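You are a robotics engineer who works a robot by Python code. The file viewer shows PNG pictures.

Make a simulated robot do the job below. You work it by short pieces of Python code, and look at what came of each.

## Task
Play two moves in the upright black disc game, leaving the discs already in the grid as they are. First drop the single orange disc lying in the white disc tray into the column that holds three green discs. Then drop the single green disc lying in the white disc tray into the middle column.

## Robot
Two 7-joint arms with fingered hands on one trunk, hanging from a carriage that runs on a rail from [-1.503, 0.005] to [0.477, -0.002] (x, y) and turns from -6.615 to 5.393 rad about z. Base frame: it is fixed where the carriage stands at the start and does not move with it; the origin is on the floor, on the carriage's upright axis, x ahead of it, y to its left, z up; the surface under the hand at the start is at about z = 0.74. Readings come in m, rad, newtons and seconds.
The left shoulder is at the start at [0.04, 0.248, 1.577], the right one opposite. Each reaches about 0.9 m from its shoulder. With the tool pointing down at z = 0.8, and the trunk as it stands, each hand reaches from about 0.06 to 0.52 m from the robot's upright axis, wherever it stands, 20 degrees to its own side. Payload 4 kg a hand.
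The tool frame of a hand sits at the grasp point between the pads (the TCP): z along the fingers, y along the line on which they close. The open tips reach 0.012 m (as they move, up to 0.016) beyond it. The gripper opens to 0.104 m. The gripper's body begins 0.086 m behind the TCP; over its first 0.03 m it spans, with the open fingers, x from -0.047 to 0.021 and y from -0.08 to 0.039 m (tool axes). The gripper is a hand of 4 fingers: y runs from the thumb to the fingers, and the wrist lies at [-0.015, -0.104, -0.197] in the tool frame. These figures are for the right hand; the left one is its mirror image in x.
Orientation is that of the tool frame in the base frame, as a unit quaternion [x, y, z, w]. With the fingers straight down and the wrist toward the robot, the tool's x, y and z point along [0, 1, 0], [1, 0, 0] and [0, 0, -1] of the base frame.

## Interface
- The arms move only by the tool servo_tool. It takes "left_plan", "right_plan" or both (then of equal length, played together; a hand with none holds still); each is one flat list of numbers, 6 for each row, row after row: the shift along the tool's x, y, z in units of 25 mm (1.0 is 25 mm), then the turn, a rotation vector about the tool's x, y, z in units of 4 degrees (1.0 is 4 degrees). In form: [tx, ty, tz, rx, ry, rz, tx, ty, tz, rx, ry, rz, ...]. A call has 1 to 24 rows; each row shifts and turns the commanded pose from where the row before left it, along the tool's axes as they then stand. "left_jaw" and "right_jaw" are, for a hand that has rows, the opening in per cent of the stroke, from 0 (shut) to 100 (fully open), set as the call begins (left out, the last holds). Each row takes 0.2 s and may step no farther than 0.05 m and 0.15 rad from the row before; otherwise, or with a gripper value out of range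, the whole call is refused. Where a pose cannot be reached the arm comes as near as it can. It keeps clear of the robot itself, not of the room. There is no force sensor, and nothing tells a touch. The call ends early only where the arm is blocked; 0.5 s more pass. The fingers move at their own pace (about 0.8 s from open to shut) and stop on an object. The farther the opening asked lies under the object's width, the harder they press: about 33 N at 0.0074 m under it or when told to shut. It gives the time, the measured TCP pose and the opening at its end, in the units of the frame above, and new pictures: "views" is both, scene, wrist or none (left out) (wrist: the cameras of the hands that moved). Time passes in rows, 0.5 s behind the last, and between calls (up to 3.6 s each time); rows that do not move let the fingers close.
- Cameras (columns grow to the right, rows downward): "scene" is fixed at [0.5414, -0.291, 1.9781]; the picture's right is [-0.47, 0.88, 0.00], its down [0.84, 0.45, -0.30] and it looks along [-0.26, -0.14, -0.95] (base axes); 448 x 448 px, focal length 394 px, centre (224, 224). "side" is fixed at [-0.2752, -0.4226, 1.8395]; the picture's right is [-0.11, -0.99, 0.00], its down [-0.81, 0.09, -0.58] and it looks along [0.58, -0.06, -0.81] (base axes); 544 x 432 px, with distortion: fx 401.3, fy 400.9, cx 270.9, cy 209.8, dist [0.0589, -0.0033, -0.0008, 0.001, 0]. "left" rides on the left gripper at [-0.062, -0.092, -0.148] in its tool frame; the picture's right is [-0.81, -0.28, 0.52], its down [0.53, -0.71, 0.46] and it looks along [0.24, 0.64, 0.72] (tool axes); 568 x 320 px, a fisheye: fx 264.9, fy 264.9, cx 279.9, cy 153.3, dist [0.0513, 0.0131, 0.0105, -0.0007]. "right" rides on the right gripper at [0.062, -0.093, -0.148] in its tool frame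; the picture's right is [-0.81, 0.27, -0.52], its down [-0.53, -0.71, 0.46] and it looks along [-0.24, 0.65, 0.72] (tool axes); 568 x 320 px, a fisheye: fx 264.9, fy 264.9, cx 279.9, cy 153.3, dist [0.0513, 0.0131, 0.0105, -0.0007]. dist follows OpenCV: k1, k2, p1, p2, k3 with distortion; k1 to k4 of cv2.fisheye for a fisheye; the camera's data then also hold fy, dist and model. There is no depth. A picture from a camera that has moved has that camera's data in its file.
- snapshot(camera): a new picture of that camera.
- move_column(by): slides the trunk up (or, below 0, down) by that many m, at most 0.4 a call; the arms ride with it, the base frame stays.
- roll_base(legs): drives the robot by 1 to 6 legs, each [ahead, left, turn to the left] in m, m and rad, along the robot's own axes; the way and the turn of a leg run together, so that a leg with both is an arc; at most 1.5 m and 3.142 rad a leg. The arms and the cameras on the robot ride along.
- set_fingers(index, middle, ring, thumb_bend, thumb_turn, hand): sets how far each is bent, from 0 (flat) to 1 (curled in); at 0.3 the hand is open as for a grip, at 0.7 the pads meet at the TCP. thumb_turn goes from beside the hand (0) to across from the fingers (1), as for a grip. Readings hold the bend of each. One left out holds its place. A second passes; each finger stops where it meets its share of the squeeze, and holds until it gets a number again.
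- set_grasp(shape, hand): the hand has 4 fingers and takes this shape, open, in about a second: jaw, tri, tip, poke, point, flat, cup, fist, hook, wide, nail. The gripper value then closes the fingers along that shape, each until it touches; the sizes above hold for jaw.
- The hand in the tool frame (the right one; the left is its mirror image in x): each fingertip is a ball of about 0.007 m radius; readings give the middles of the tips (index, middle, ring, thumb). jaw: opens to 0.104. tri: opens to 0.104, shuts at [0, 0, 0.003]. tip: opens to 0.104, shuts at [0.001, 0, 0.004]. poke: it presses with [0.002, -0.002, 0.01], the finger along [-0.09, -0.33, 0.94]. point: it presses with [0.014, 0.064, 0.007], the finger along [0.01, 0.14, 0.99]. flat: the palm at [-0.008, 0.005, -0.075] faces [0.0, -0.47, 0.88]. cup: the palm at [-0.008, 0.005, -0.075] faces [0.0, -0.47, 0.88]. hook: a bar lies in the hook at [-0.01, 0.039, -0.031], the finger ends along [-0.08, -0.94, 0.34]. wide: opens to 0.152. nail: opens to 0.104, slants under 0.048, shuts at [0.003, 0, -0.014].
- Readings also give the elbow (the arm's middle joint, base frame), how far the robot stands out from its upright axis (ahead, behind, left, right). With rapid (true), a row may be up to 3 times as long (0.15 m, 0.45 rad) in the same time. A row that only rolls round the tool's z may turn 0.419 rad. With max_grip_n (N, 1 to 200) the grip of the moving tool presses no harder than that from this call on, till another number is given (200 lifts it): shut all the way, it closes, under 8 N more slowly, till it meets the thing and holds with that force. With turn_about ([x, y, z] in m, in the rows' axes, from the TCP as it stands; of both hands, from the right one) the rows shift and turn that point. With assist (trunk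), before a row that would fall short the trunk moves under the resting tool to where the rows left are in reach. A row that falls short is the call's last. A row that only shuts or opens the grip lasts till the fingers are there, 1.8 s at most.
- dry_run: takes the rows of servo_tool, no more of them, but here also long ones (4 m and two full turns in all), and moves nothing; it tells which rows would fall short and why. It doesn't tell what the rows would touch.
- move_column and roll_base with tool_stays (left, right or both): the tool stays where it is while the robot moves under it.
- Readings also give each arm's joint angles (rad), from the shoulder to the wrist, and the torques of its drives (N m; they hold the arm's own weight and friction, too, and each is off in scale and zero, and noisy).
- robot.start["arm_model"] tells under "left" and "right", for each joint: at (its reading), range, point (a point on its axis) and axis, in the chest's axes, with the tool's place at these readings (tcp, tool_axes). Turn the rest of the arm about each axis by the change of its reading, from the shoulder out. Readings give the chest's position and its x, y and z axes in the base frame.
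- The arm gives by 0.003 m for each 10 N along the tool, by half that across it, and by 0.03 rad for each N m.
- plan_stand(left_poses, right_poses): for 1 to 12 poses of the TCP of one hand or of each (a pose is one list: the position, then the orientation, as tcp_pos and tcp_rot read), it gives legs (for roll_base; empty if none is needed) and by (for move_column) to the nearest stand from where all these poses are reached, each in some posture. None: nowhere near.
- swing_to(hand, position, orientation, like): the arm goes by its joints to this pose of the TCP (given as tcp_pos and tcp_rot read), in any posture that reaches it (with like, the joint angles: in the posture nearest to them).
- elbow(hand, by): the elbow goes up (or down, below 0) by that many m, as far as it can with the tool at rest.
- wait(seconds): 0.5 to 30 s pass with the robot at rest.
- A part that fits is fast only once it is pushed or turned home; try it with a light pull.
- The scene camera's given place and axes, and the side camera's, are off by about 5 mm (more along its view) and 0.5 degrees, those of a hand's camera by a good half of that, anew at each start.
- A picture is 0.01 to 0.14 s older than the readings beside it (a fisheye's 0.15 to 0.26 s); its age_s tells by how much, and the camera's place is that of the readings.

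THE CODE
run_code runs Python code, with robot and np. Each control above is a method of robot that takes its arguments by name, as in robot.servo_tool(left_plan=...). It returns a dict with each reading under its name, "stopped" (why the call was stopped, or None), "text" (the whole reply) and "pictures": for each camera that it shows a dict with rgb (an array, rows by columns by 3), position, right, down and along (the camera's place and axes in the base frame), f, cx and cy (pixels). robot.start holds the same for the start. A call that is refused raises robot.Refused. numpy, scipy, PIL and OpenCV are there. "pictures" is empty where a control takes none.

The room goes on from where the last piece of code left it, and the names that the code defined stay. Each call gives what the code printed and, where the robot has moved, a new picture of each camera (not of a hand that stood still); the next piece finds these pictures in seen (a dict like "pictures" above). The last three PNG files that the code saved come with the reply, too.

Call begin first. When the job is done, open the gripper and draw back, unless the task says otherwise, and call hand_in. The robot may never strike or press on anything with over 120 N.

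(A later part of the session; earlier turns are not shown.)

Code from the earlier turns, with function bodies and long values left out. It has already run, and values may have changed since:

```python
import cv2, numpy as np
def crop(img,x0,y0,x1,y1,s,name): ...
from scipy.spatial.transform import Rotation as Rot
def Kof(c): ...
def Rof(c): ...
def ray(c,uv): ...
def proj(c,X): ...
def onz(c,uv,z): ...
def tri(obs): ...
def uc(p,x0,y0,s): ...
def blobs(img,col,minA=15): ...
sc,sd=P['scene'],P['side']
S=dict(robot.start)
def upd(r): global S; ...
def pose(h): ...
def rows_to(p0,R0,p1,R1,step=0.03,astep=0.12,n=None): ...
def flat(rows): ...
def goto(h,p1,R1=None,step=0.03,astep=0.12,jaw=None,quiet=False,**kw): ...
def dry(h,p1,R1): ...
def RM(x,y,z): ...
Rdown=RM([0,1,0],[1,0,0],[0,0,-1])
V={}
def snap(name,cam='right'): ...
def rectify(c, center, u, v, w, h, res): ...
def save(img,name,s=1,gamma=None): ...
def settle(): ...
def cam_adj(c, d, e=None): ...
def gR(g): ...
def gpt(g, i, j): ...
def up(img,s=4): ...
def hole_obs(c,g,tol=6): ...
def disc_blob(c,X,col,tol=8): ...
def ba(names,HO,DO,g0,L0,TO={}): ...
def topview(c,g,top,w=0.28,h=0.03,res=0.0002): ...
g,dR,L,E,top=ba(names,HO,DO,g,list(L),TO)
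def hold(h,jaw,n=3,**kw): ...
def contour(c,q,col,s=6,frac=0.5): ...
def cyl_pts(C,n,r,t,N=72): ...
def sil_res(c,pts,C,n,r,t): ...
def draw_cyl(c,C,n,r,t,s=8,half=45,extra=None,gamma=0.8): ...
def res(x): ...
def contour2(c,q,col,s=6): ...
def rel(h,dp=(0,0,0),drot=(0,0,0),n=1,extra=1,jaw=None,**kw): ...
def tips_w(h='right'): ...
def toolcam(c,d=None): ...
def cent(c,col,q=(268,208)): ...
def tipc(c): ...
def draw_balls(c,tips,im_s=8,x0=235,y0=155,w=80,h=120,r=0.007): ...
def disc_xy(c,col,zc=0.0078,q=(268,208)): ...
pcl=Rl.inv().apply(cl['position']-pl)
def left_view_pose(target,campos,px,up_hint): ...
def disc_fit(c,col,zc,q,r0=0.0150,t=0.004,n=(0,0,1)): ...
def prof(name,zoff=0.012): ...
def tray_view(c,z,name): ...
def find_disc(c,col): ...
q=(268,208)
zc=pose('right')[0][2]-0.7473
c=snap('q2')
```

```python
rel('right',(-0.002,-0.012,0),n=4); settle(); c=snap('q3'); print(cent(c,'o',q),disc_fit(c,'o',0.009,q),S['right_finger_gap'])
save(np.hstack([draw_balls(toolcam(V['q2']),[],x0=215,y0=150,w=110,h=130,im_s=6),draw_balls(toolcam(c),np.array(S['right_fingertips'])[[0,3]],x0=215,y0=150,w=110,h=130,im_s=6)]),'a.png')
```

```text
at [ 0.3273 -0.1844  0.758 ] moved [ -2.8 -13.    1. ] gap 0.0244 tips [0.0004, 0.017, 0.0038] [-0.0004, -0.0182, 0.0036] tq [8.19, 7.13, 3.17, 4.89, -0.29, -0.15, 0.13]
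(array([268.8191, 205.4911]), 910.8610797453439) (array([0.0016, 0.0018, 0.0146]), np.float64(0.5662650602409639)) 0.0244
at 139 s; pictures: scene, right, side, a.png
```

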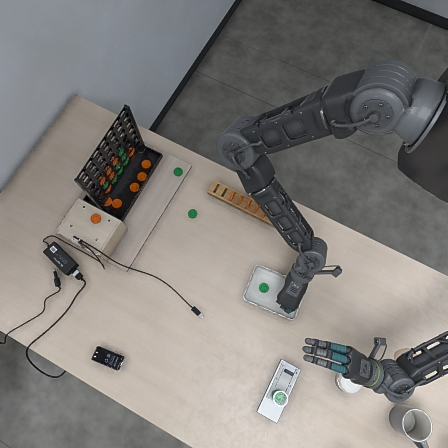

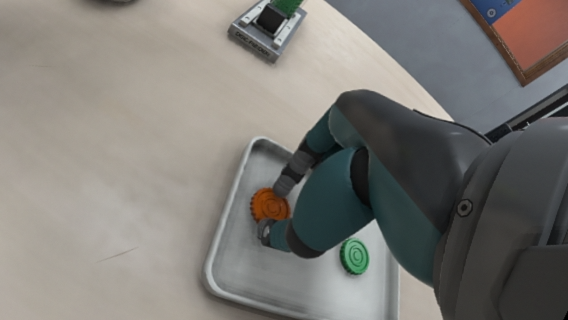

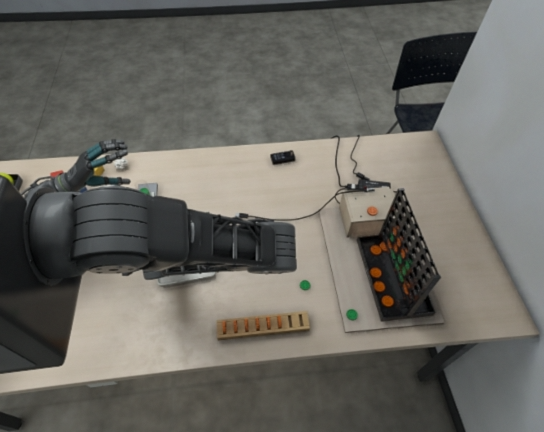

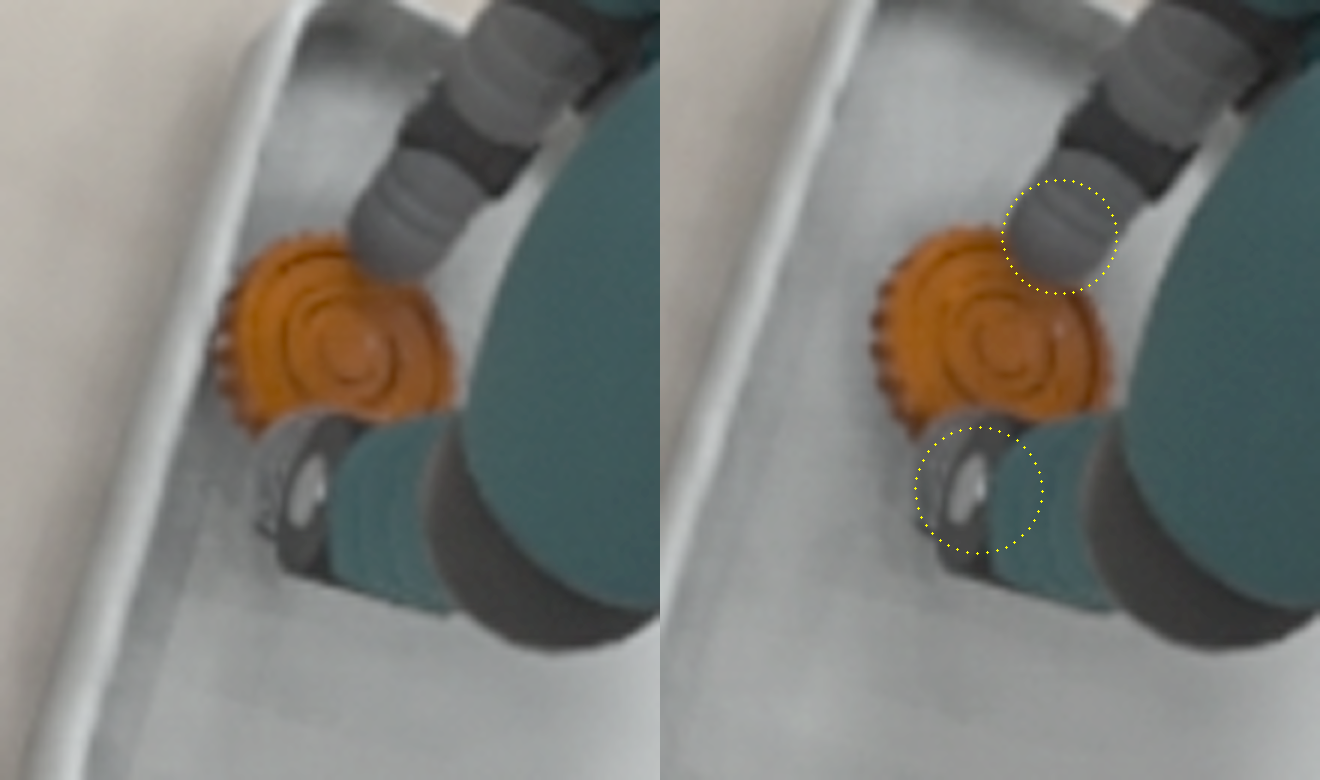

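```python
rel('right',(-0.004,-0.024,0),n=8); settle(); c=snap('q4'); print(cent(c,'o',q),disc_fit(c,'o',0.009,q),S['right_finger_gap'])
print('jar',tri([(sc,(348.5,381.5)),(sd,(87,229))]))
print('mug',onz(sd,(22,222),0.84))
upd(robot.set_grasp(shape='fist',hand='left'))
tgt=np.r_[pose('right')[0][:2],0.752]
pL,RL=left_view_pose(tgt,[0.325,-0.06,0.83],(480,190),[[0,1,0],[0,0,1]])
box=np.array([[x,y,z] for x in (-0.028,0.047) for y in (-0.052,0.041) for z in (-0.129,-0.012)])
print(pL,'wrist',pL+RL.apply([0.015,-0.104,-0.197])); print(pL+RL.apply(box))
r=dry('left',pL,RL)
```

```text
at [ 0.324  -0.2072  0.7573] moved [ -3.1 -22.8  -0.7] gap 0.0244 tips [0.0004, 0.017, 0.0038] [-0.0004, -0.0182, 0.0036] tq [8.53, 7.81, 3.11, 5.08, -0.43, -0.01, 0.15]
(array([268.4782, 205.3903]), 909.7500267027644) (array([0.0019, 0.0016, 0.0145]), np.float64(0.5914634146341463)) 0.0243
jar (array([0.4578, 0.0615, 0.7993]), array([1.0712, 1.0273]))
mug [0.4745 0.2352 0.84  ]
[ 0.4294 -0.2145  0.822 ] wrist [0.3857 0.0001 0.8651]
[[ 0.3646 -0.0928  0.8553]
 [ 0.3993 -0.1788  0.7839]
 [ 0.3642 -0.1523  0.9268]
 [ 0.3989 -0.2383  0.8554]
 [ 0.4362 -0.0759  0.8698]
 [ 0.4709 -0.1619  0.7984]
 [ 0.4359 -0.1354  0.9412]
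 [ 0.4706 -0.2214  0.8699]]
every row is in reach
left fingertips at the last pose, as now bent (base frame): [[0.408, -0.172, 0.849], [0.424, -0.168, 0.85], [0.437, -0.162, 0.853], [0.404, -0.219, 0.845]]
at 143 s; pictures: scene, right, left, side
```

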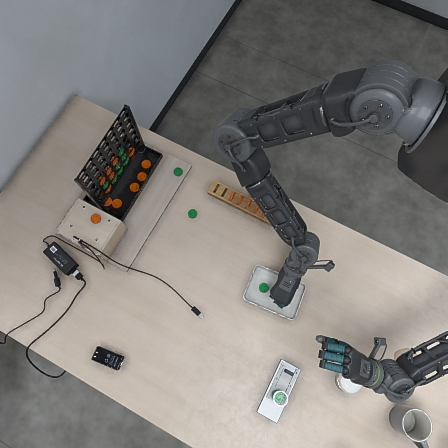

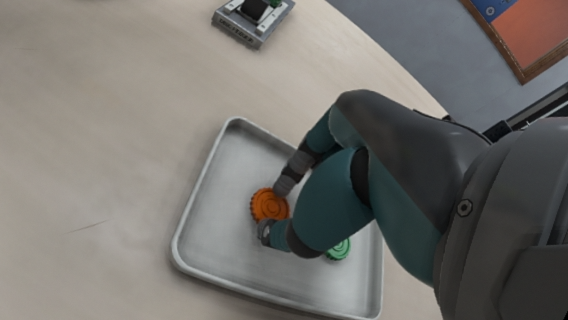

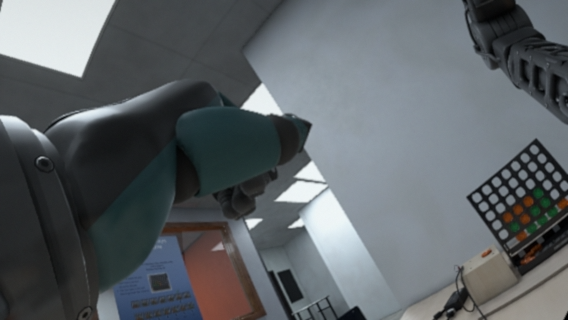

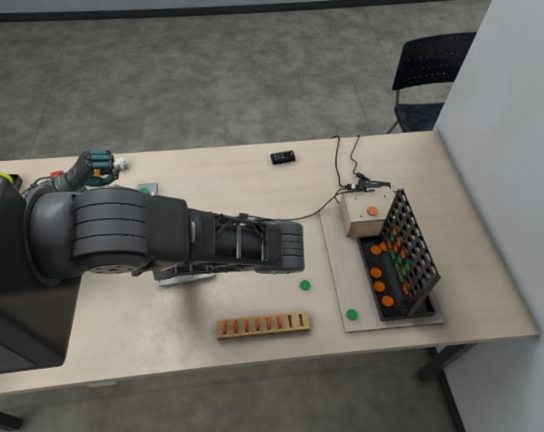

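```python
pL,RL=left_view_pose(tgt,[0.34,-0.06,0.83],(490,190),[[0,1,0],[0,0,1]])
print(pL,'wrist',pL+RL.apply([0.015,-0.104,-0.197])); print(pL+RL.apply(box))
goto('left',pL+[0.01,0.01,0.10],RL)
r=dry('left',pL,RL)
if 'every row' in r['text']:
    goto('left',pL,RL,step=0.02); settle()
def side_img(name,ctr,w=0.09,h=0.045,res=0.00007,u=(-1,0,0)):
    cl=snap(name,'left'); d=np.array(ctr)-cl['position']; d/=np.linalg.norm(d)
    u=np.array(u,float); u-=d*(u@d); u/=np.linalg.norm(u); v=np.cross(d,u)
    return rectify(cl,ctr,u,v,w,h,res)
save(side_img('s0',tgt),'a.png',1,0.7)
print(S['left_elbow'])
```

```text
[ 0.4316 -0.2226  0.8273] wrist [ 0.4049 -0.0041  0.8647]
[[ 0.3764 -0.0953  0.8567]
 [ 0.4051 -0.1855  0.788 ]
 [ 0.3702 -0.1528  0.9296]
 [ 0.3989 -0.243   0.8608]
 [ 0.449  -0.0838  0.872 ]
 [ 0.4776 -0.174   0.8032]
 [ 0.4428 -0.1413  0.9448]
 [ 0.4714 -0.2315  0.876 ]]
left at [ 0.4429 -0.2138  0.9279] err [ 0.0013 -0.0012  0.0006] rot err deg [-0.21 -0.04 -0.01] gap 0.096
every row is in reach
left fingertips at the last pose, as now bent (base frame): [[0.412, -0.175, 0.854], [0.427, -0.172, 0.856], [0.441, -0.164, 0.86], [0.407, -0.221, 0.848]]
left at [ 0.432  -0.2214  0.8259] err [ 0.0004  0.0012 -0.0014] rot err deg [-0.05  0.23 -0.25] gap 0.096
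[0.216, 0.1447, 1.1233]
at 148 s; pictures: scene, right, left, side, a.png
```

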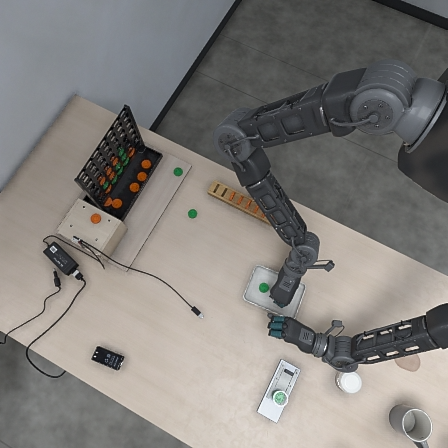

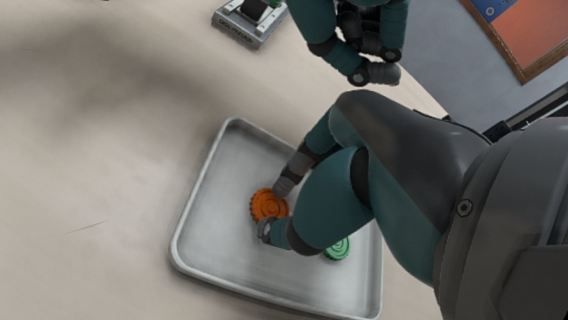

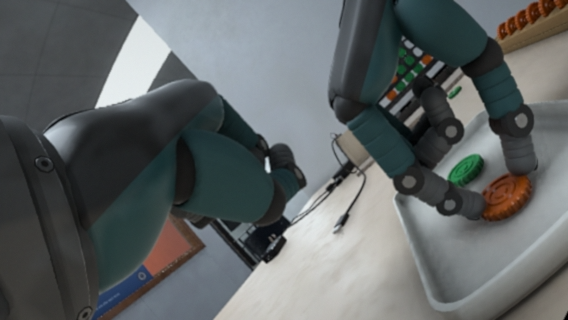

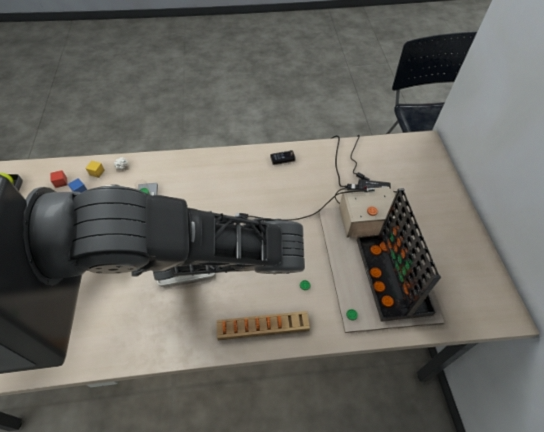

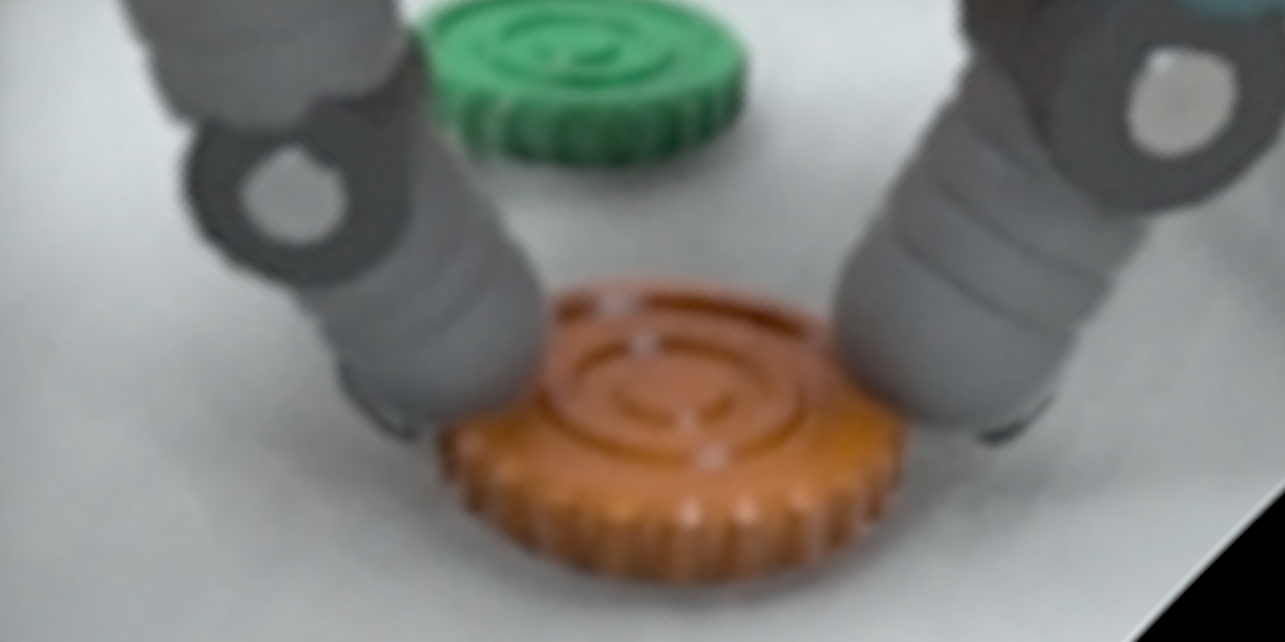

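```python
hold('right',40,n=4,max_grip_n=20); settle()
ims=[side_img('s1',tgt,w=0.09,h=0.03,res=0.0001)]
for i in range(5):
    rel('right',(0,0,-0.0012)); ims.append(side_img('s1_%d'%i,tgt,w=0.09,h=0.03,res=0.0001))
for im in ims:
    for y in range(150,300,25): 
        for x in range(0,900,30): cv2.line(im,(x,y),(x+4,y),(255,0,0),1)
save(np.hstack([np.vstack(ims[:3]),np.vstack(ims[3:])]),'a.png',1,0.7)
```

```text
at [ 0.3235 -0.2091  0.7565] moved [-0.3 -0.2 -1.2] gap 0.043 tips [-0.0002, 0.0277, 0.0044] [0.0003, -0.0291, 0.0027] tq [9.24, 6.76, 3.66, 5.34, -0.53, 0.0, 0.14]
at [ 0.3237 -0.209   0.7563] moved [ 0.2  0.1 -0.2] gap 0.0432 tips [-0.0002, 0.0277, 0.0044] [0.0003, -0.0291, 0.0027] tq [8.81, 7.89, 2.98, 4.64, -0.26, 0.0, 0.12]
at [ 0.3255 -0.2078  0.7556] moved [ 1.8  1.2 -0.7] gap 0.0386 tips [-0.0001, 0.0258, 0.0044] [0.0003, -0.0291, 0.0027] tq [6.28, 7.58, 2.24, 2.93, 0.21, -0.14, 0.12]
at [ 0.3251 -0.2079  0.7551] moved [-0.4 -0.1 -0.5] gap 0.0416 tips [0.0003, 0.0271, 0.004] [0.0003, -0.0274, 0.0031] tq [6.73, 6.61, 2.11, 2.85, 0.54, 0.04, 0.08]
at [ 0.3255 -0.2075  0.7553] moved [0.4 0.4 0.2] gap 0.0407 tips [0.0008, 0.0277, 0.0046] [0.0003, -0.0274, 0.0031] tq [5.54, 7.39, 1.34, 2.34, 0.7, 0.17, 0.05]
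at 154 s; pictures: scene, right, side, a.png
```

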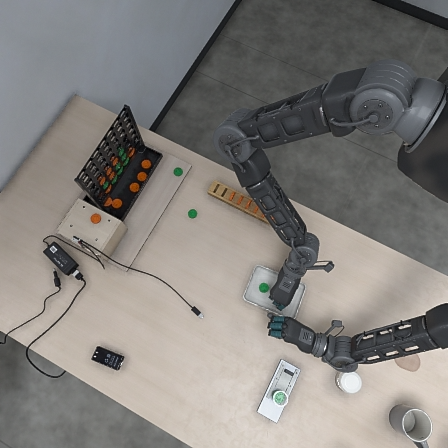

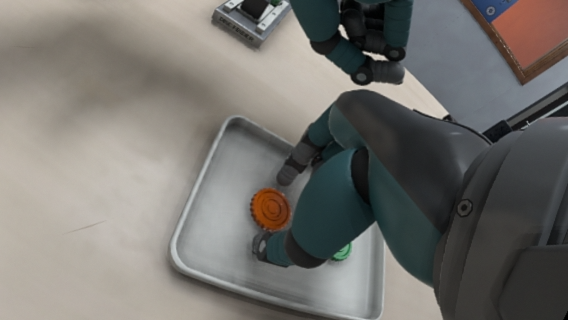

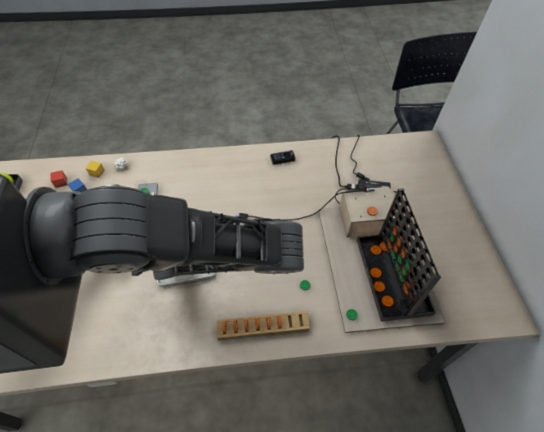

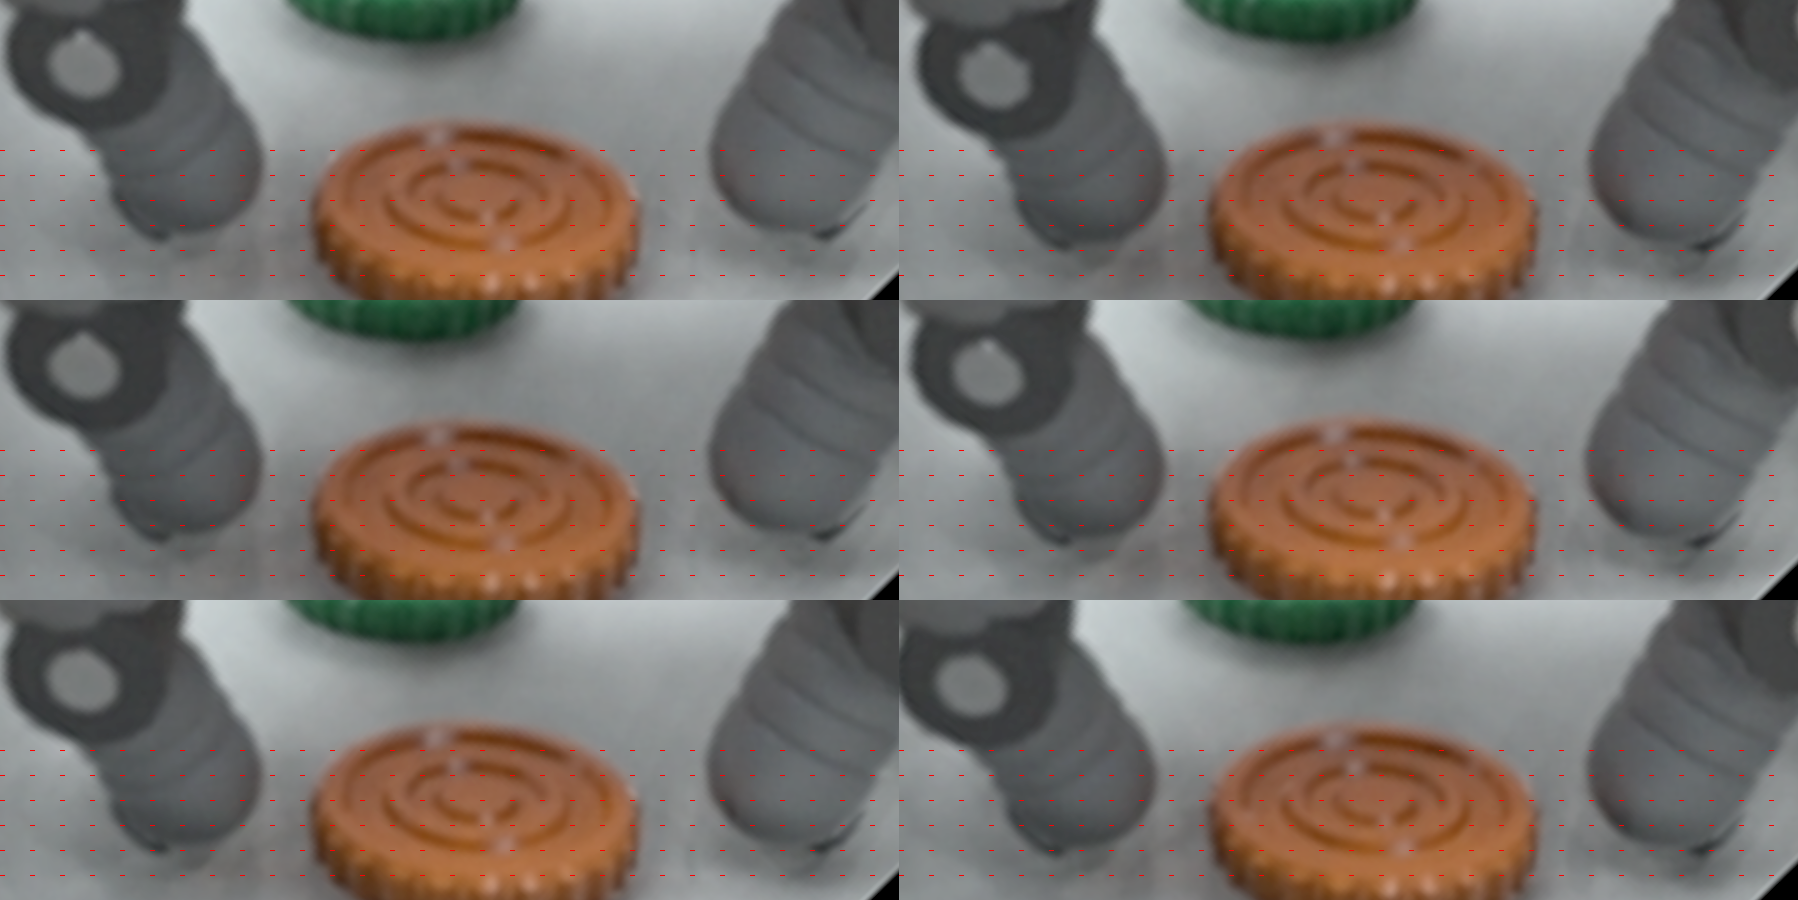

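```python
rel('right',(0,0,0.045),n=4)
rel('left',(0.02,0.0,0.0),n=2)
upd(robot.set_grasp(shape='nail',hand='right')); hold('right',40,n=6)
R45=Rot.from_euler('z',45,degrees=True)*Rdown
r=dry('right',[0.324,-0.207,0.79],R45)
if 'every row' in r['text']:
    goto('right',[0.324,-0.207,0.79],R45,astep=0.08); settle(); c=snap('u0')
    print(find_disc(c,'o'),S['right_fingertips'])
```

```text
at [ 0.3242 -0.2091  0.7962] moved [-1.3 -1.6 40.9] gap 0.0432 tips [0.0008, 0.0277, 0.0046] [0.0, -0.0281, 0.0032] tq [9.78, 6.75, 3.74, 5.04, -0.48, 0.07, 0.11]
at [ 0.4303 -0.2224  0.8254] moved [0.3 0.  0. ] gap 0.096 tips [-0.0066, -0.0056, -0.0576] [-0.0188, 0.0183, -0.0196] tq [12.47, -8.99, 3.09, 4.05, 0.55, 1.14, -0.01]
every row is in reach
right fingertips at the last pose, as now bent (base frame): [[0.342, -0.185, 0.804], [0.327, -0.215, 0.837], [0.336, -0.229, 0.845], [0.302, -0.225, 0.805]]
right at [ 0.3235 -0.2058  0.7905] err [-0.0005  0.0012  0.0005] rot err deg [-0.07 -0.47 -0.18] gap 0.0419
[(array([ 0.326 , -0.2066,  0.7475]), array([251.9, 221.5]))] [[0.0018, 0.0281, -0.0145], [-0.0084, -0.004, -0.0467], [-0.0253, -0.0074, -0.0554], [0.0011, -0.0292, -0.0153]]
at 161 s; pictures: scene, right, side
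```

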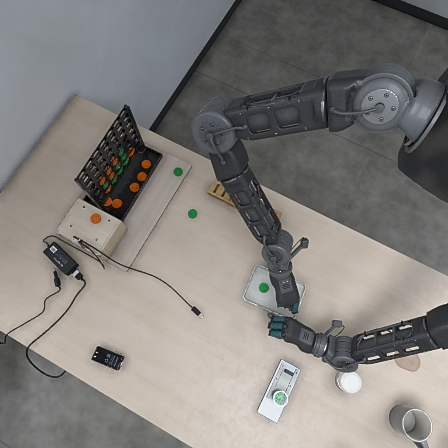

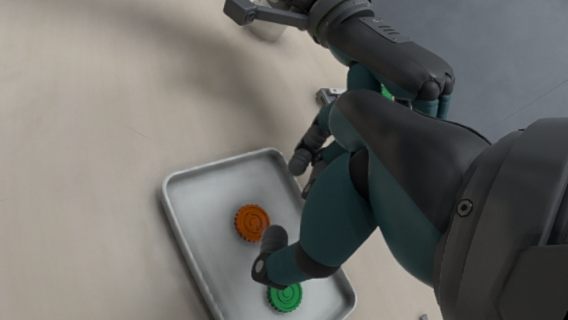

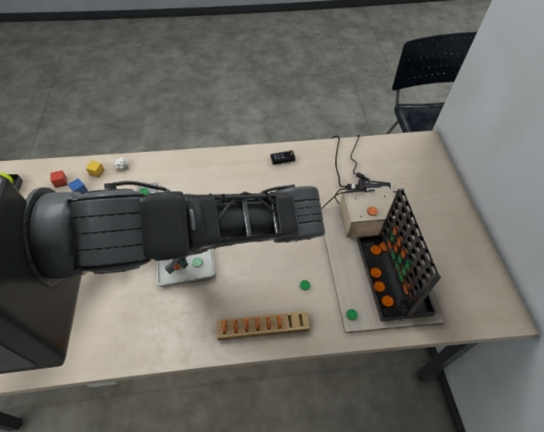

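```python
p,R=pose('left')
r=dry('left',p+[0.02,0,0],R)
print(S['text'])
```

```text
left hand would fall short: row 7, 10 (row 7: the arm is stretched; short by 0.003 m and 0.0 rad; the last pose is in reach with the trunk moved by -0.1 m; with assist the robot looks for a place from which the rows are in reach)
left fingertips at the last pose, as now bent (base frame): [[0.432, -0.175, 0.855], [0.447, -0.172, 0.857], [0.461, -0.164, 0.861], [0.427, -0.221, 0.848]]
t: 161.4
left_tcp_pos: [0.4302, -0.2224, 0.8254]
left_tcp_rot: [0.891, 0.024, 0.124, 0.436]
left_finger_gap: 0.096
left_shape: fist
left_bend: [1.0, 1.0, 1.0, 0.86, 0.85]
left_fingertips: [[-0.0066, -0.0056, -0.0576], [0.0103, -0.0072, -0.0586], [0.0256, -0.0105, -0.0634], [-0.0188, 0.0183, -0.0196]]
left_joint angles: [0.599, -0.227, -1.452, 0.297, 0.017, 0.963, 0.356]
left_joint torques: [12.47, -8.55, 3.13, 4.29, 0.54, 1.09, 0.04]
left_elbow: [0.2195, 0.1441, 1.1226]
right_tcp_pos: [0.3237, -0.2059, 0.7906]
right_tcp_rot: [0.384, 0.923, 0.002, 0.004]
right_finger_gap: 0.0419
right_shape: nail
right_bend: [0.63, 0.93, 0.95, 0.42, 1.0]
right_fingertips: [[0.0018, 0.0281, -0.0145], [-0.0084, -0.004, -0.0467], [-0.0253, -0.0074, -0.0554], [0.0011, -0.0292, -0.0153]]
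right_joint angles: [0.618, 1.08, -1.696, 1.88, -0.051, -0.36, 1.005]
right_joint torques: [12.12, 7.54, 4.22, 4.38, -0.05, 0.35, 0.15]
right_elbow: [0.1398, -0.5194, 1.2272]
trunk travel left (down, up): [-0.499, 0.264]
robot x, y, heading: [0.003, -0.0012, -0.003]
stands out: [0.467, 0.094, 0.316, 0.592]
chest position: [0.0008, 0.0003, 1.376]
chest axes: [[1.0, 0.0, 0.0], [0.0, 1.0, 0.0], [0.0, 0.0, 1.0]]
at 161 s; pictures: scene, side
```

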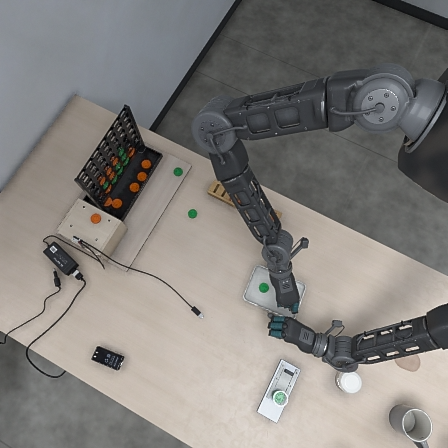

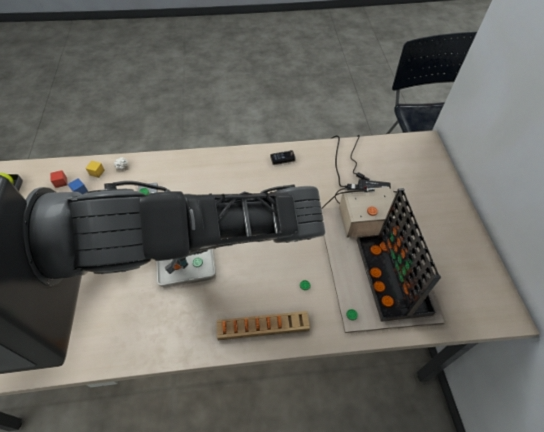

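```python
RS=[((0,0.028,-0.014),.009),((0,0.046,-0.02),.009),((0,0.058,-0.046),.01),((0,0.045,-0.065),.01),((0,0.03,-0.085),.014),((-0.012,0.015,-0.10),.033),((-0.015,-0.03,-0.14),.038),((0,-0.056,-0.022),.01),((0,-0.05,-0.06),.014),((-0.015,-0.104,-0.197),.05),((0.062,-0.093,-0.148),.028)]
def clear(pR,RR,pL,RL):
    C=RL.inv().apply(pR+RR.apply([s[0] for s in RS])-pL); rr=np.array([s[1] for s in RS])
    d=np.linalg.norm(np.maximum(0,np.maximum([-0.028,-0.052,-0.129]-C,C-[0.047,0.041,-0.012])),axis=1)-rr
    d2=np.linalg.norm(C-pcl,axis=1)-rr-0.028; d3=np.linalg.norm(C-[0.015,-0.104,-0.197],axis=1)-rr-0.05
    return round(min(d.min(),d2.min(),d3.min()),3)
print('now',clear(*pose('right'),*pose('left')))
tgt=np.array([0.324,-0.207,0.750])
for dist,px in [(0.16,(490,190)),(0.18,(490,190)),(0.18,(510,190))]:
    cp=tgt+[-0.66*dist,0.75*dist,0.075]
    pL,RL=left_view_pose(tgt,cp,px,[[0,1,0],[0,0,1]])
    print(dist,px,pL,'wrist',pL+RL.apply([0.015,-0.104,-0.197]),'low',(pL+RL.apply(box))[:,2].min(),[clear(np.r_[tgt[:2],z],R45,pL,RL) for z in (0.738,0.76,0.79,0.83)])
    r=dry('left',pL,RL)
```

```text
now 0.009
0.16 (490, 190) [ 0.4002 -0.1292  0.8295] wrist [ 0.2199 -0.0003  0.8567] low 0.7885839613068012 [np.float64(0.028), np.float64(0.018), np.float64(0.01), np.float64(0.002)]
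every row is in reach
left fingertips at the last pose, as now bent (base frame): [[0.352, -0.11, 0.856], [0.36, -0.097, 0.858], [0.364, -0.081, 0.862], [0.383, -0.145, 0.852]]
0.18 (490, 190) [ 0.3868 -0.1139  0.8361] wrist [0.2059 0.0157 0.8539] low 0.793827909605608 [np.float64(0.038), np.float64(0.033), np.float64(0.021), np.float64(0.01)]
every row is in reach
left fingertips at the last pose, as now bent (base frame): [[0.338, -0.095, 0.861], [0.346, -0.081, 0.863], [0.349, -0.065, 0.865], [0.369, -0.13, 0.859]]
0.18 (510, 190) [ 0.3877 -0.1057  0.8453] wrist [0.2006 0.016  0.8527] low 0.8010063772722096 [np.float64(0.048), np.float64(0.043), np.float64(0.031), np.float64(0.019)]
every row is in reach
left fingertips at the last pose, as now bent (base frame): [[0.337, -0.088, 0.867], [0.344, -0.074, 0.87], [0.347, -0.059, 0.872], [0.369, -0.122, 0.867]]
at 161 s; pictures: scene, side
```

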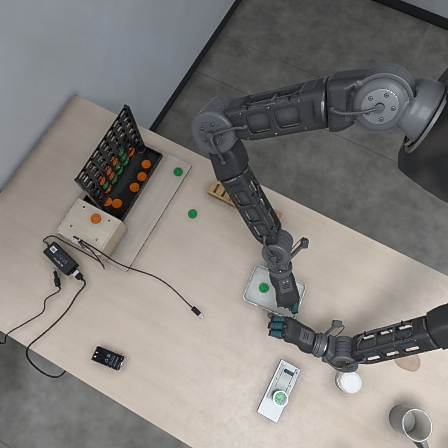

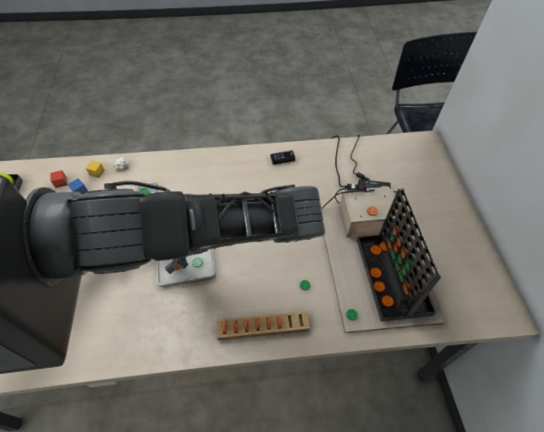

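```python
def path_clear(ps):
    m=1
    for (a,Ra),(b,Rb) in zip(ps[:-1],ps[1:]):
        rv=(Ra.inv()*Rb).as_rotvec()
        for t in np.linspace(0.1,1,10): m=min(m,clear(*pose('right'),a+(b-a)*t,Ra*Rot.from_rotvec(rv*t)))
    return m
p,R=pose('left'); w1=p+[0.012,0.07,0.035]
print(path_clear([(p,R),(w1,R),(pL,RL)]))
r=dry('left',w1,R)
if 'every row' in r['text']:
    goto('left',w1,R,step=0.02); goto('left',pL,RL,step=0.02,astep=0.08)
    goto('right',[0.3255,-0.2075,0.7440],R45,step=0.01); settle(); c=snap('u1')
    q=(281,205); zc=pose('right')[0][2]-0.7473
    print(zc,disc_fit(c,'o',zc,q),S['right_joint torques'])
    U45=(-0.707,-0.707,0)
    save(side_img('s2',tgt,w=0.13,h=0.05,res=0.0001,u=U45),'a.png',1,0.7)
```

```text
0.012
every row is in reach
left fingertips at the last pose, as now bent (base frame): [[0.423, -0.105, 0.89], [0.439, -0.102, 0.892], [0.452, -0.094, 0.896], [0.418, -0.151, 0.883]]
left at [ 0.4443 -0.1537  0.8614] err [ 0.0021 -0.0013  0.001 ] rot err deg [ 0.18 -0.08 -0.19] gap 0.096
left at [ 0.3872 -0.1043  0.8449] err [-0.0005  0.0014 -0.0004] rot err deg [-0.16 -0.07  0.19] gap 0.096
right at [ 0.3249 -0.2087  0.7427] err [-0.0006 -0.0012 -0.0013] rot err deg [ 0.03  0.36 -0.18] gap 0.0419
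-0.0033999999999999586 (array([-0.0011,  0.0018,  0.0147]), np.float64(0.8797814207650273)) [12.01, 8.46, 3.9, 4.21, 0.07, 0.33, 0.12]
at 167 s; pictures: scene, right, left, side, a.png
```

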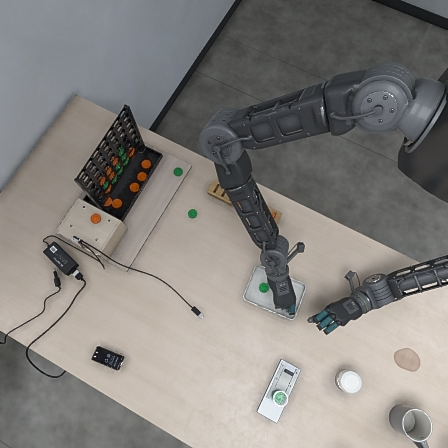

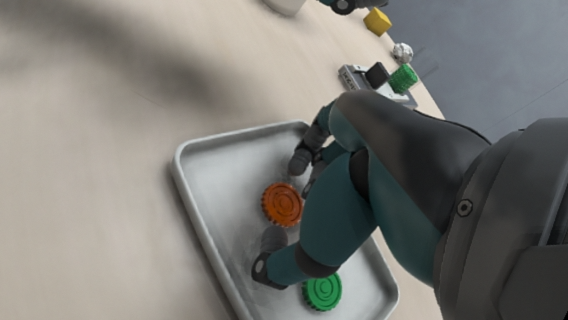

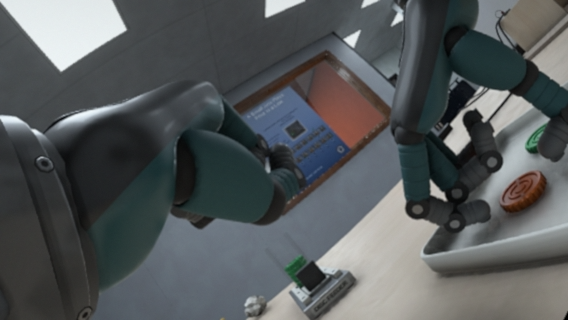

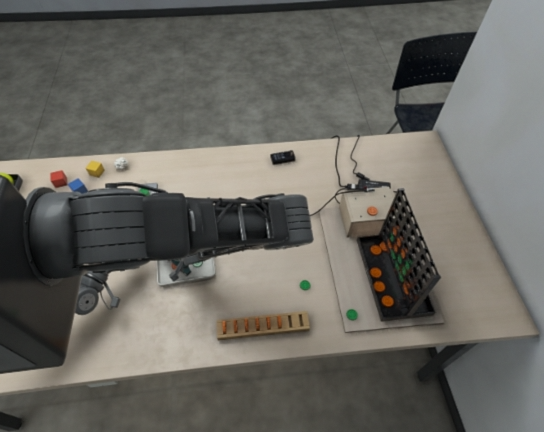

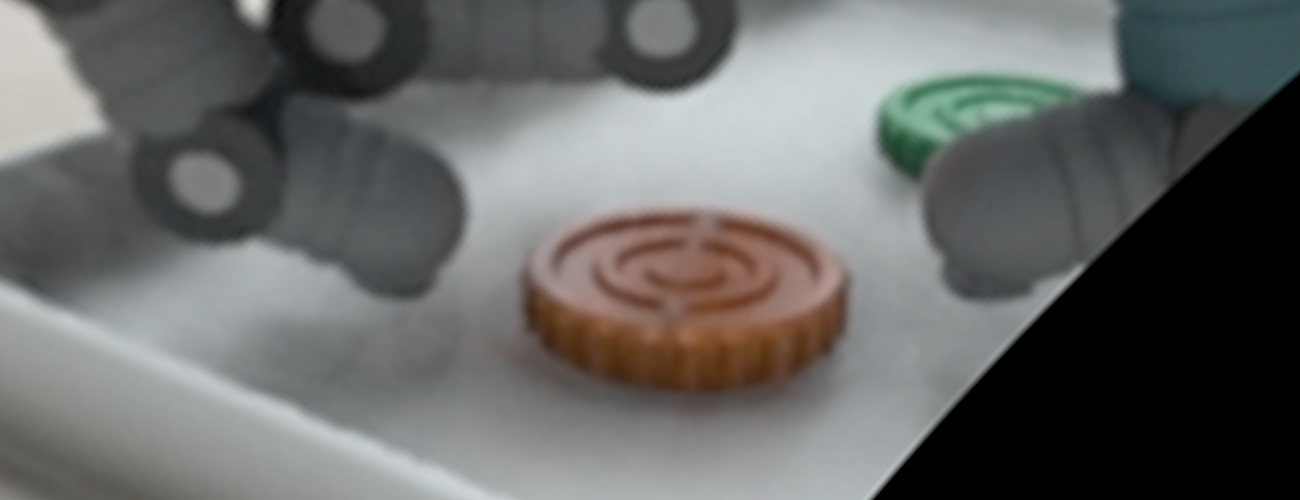

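```python
def relt(h,dt,**kw): return rel(h,pose(h)[1].apply(dt),**kw)
relt('right',(-0.0025,0.002,0.002)); c=snap('tmp'); print(disc_fit(c,'o',-0.006,q))
ims=[]
for i in range(4):
    relt('right',(0,0,0.0015)); c=snap('u2_%d'%i); print(disc_fit(c,'o',-0.0095,q)); ims.append(side_img('s3_%d'%i,tgt+[-0.003,-0.003,-0.002],w=0.09,h=0.03,res=0.0001,u=U45))
for im in ims:
    for y in range(150,300,25): 
        for x in range(0,900,30): cv2.line(im,(x,y),(x+4,y),(255,0,0),1)
save(np.hstack([np.vstack(ims[:2]),np.vstack(ims[2:])]),'a.png',1,0.7)
```

```text
at [ 0.3281 -0.2079  0.7423] moved [ 4.6 -0.8 -1.6] gap 0.0419 tips [0.0018, 0.0281, -0.0145] [0.0011, -0.0292, -0.0153] tq [11.44, 7.54, 4.0, 3.87, -0.04, 0.3, 0.13]
(array([0.0011, 0.0008, 0.0147]), np.float64(0.893048128342246))
at [ 0.3259 -0.2081  0.7413] moved [-2.2 -0.2 -1. ] gap 0.0419 tips [0.0018, 0.0281, -0.0145] [0.0011, -0.0292, -0.0153] tq [11.43, 7.43, 4.1, 3.66, -0.08, 0.42, 0.11]
(array([ 0.0026, -0.0016,  0.0145]), np.float64(0.8457446808510638))
at [ 0.3261 -0.2068  0.7372] moved [ 0.2  1.3 -4.1] gap 0.0419 tips [0.0018, 0.0281, -0.0145] [0.0011, -0.0292, -0.0153] tq [11.52, 7.26, 3.99, 3.92, -0.07, 0.43, 0.13]
(array([ 0.0021, -0.0009,  0.0145]), np.float64(0.8783068783068783))
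at [ 0.3262 -0.2066  0.7384] moved [0.1 0.2 1.2] gap 0.0419 tips [0.0018, 0.0281, -0.0145] [0.0011, -0.0292, -0.0153] tq [11.24, 8.17, 4.0, 3.97, -0.05, 0.37, 0.13]
(array([ 0.0019, -0.0004,  0.0146]), np.float64(0.8315789473684211))
at [ 0.3273 -0.2063  0.7371] moved [ 1.1  0.3 -1.3] gap 0.0419 tips [0.0018, 0.0281, -0.0145] [0.0011, -0.0292, -0.0153] tq [10.7, 8.15, 3.23, 3.12, 0.02, 0.08, 0.1]
(array([ 0.0017, -0.0002,  0.0146]), np.float64(0.8368421052631579))
at 170 s; pictures: scene, right, side, a.png
```

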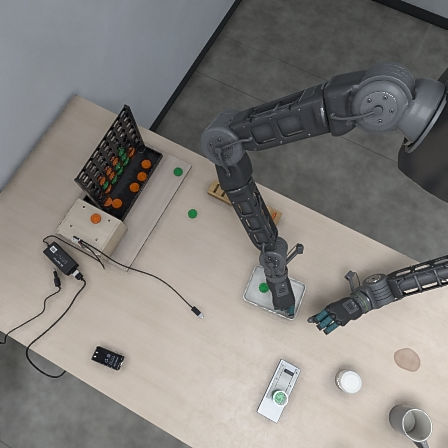

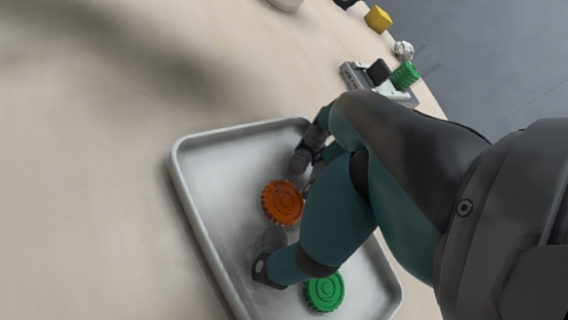

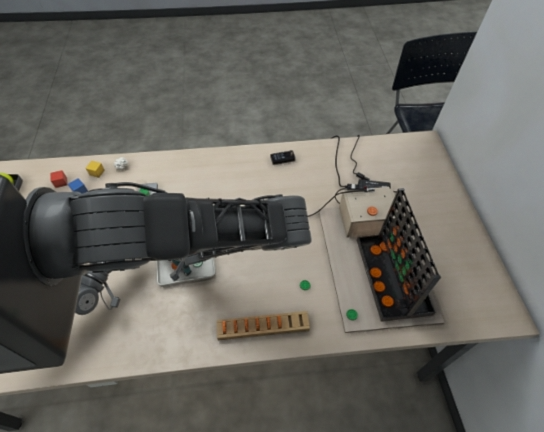

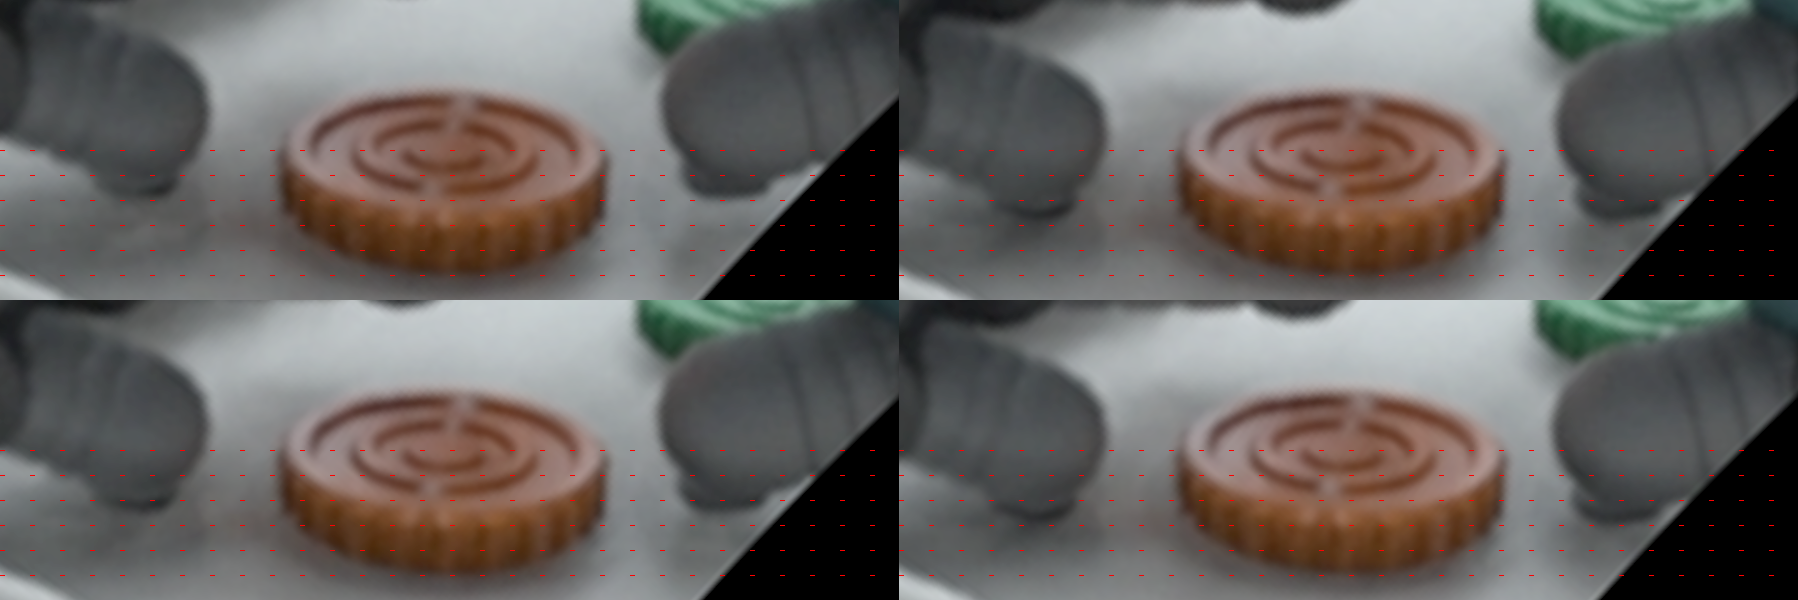

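```python
def sv(name,dz=0): 
    im=side_img(name,tgt+[-0.003,-0.003,0.001+dz],w=0.09,h=0.036,res=0.0001,u=U45)
    for y in range(100,350,50): 
        for x in range(0,900,30): cv2.line(im,(x,y),(x+4,y),(255,0,0),1)
    return im
relt('right',(0,0,0.001)); a=sv('s4')
r=hold('right',0,n=6,max_grip_n=4); print(S['right_finger_gap'],S['right_fingertips'],S['right_bend'],S['right_joint torques'],pose('right')[0])
b=sv('s5'); c=snap('u3'); print(disc_fit(c,'o',-0.0095,q))
save(np.vstack([a,b]),'a.png',1.3,0.7)
```

```text
at [ 0.3274 -0.2061  0.7368] moved [ 0.1  0.2 -0.3] gap 0.0417 tips [0.0008, 0.0278, -0.0137] [0.0008, -0.0285, -0.0141] tq [9.61, 8.57, 2.96, 3.08, -0.04, -0.12, 0.11]
0.028 [[0.0013, 0.0202, -0.0131], [-0.0081, -0.0042, -0.0535], [-0.0249, -0.0071, -0.0602], [0.0013, -0.0219, -0.0154]] [0.71, 0.97, 0.99, 0.5, 1.0] [11.01, 8.68, 3.24, 3.26, 0.22, 0.0, 0.1] [ 0.327  -0.2076  0.7372]
(array([0.0018, 0.0013, 0.0149]), np.float64(0.7243243243243244))
at 173 s; pictures: scene, right, side, a.png
```

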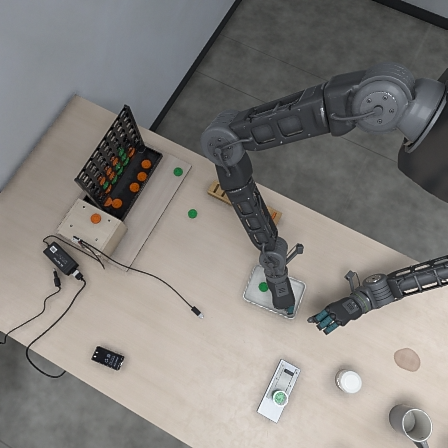

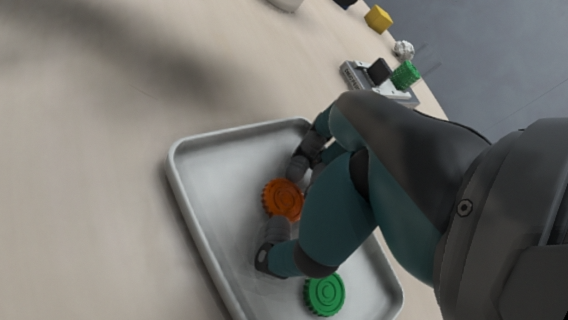

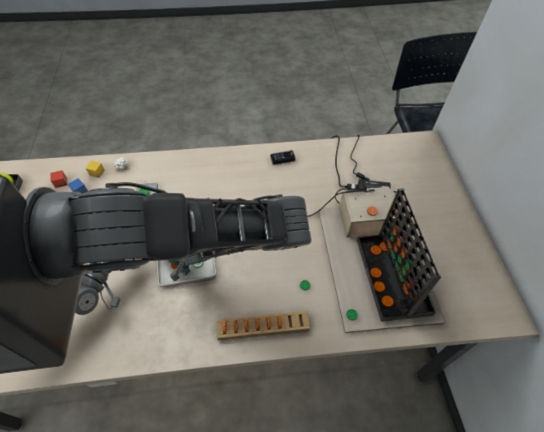

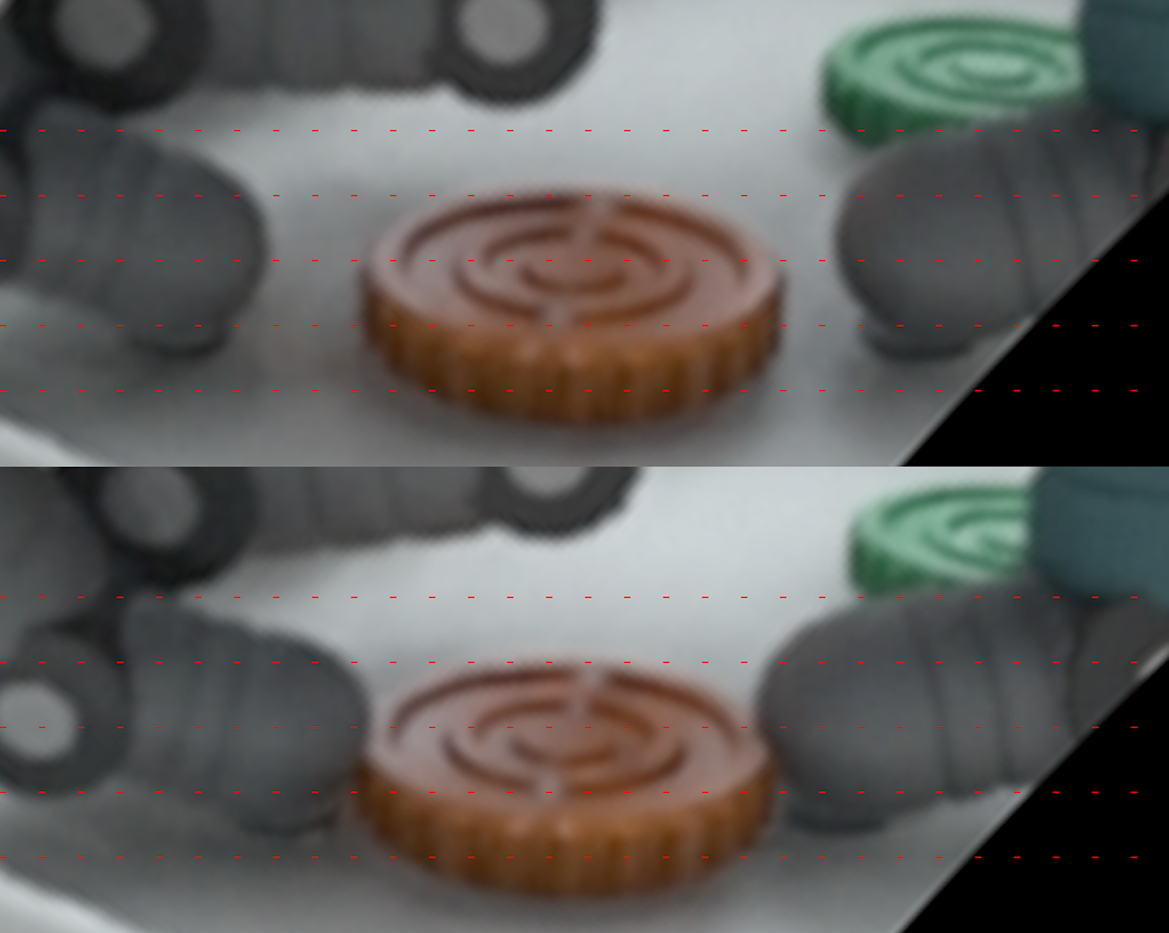

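```python
relt('right',(0,0,-0.007),extra=0); a=sv('s6'); c=snap('u4'); print(disc_fit(c,'o',-0.0095,q))
settle(); b=sv('s7'); c=snap('u5'); print(disc_fit(c,'o',-0.0095,q),S['right_finger_gap'])
save(np.vstack([a,b]),'a.png',1.3,0.7)
```

```text
at [ 0.3274 -0.2083  0.742 ] moved [ 0.4 -0.7  4.8] gap 0.0271 tips [0.0013, 0.0202, -0.0131] [0.0013, -0.0219, -0.0154] tq [12.94, 7.15, 3.85, 3.97, 0.1, 0.35, 0.09]
(array([0.0025, 0.0003, 0.0147]), np.float64(0.7379679144385026))
(array([0.0025, 0.0002, 0.0147]), np.float64(0.7311827956989247)) 0.0271
at 174 s; pictures: scene, right, side, a.png
```

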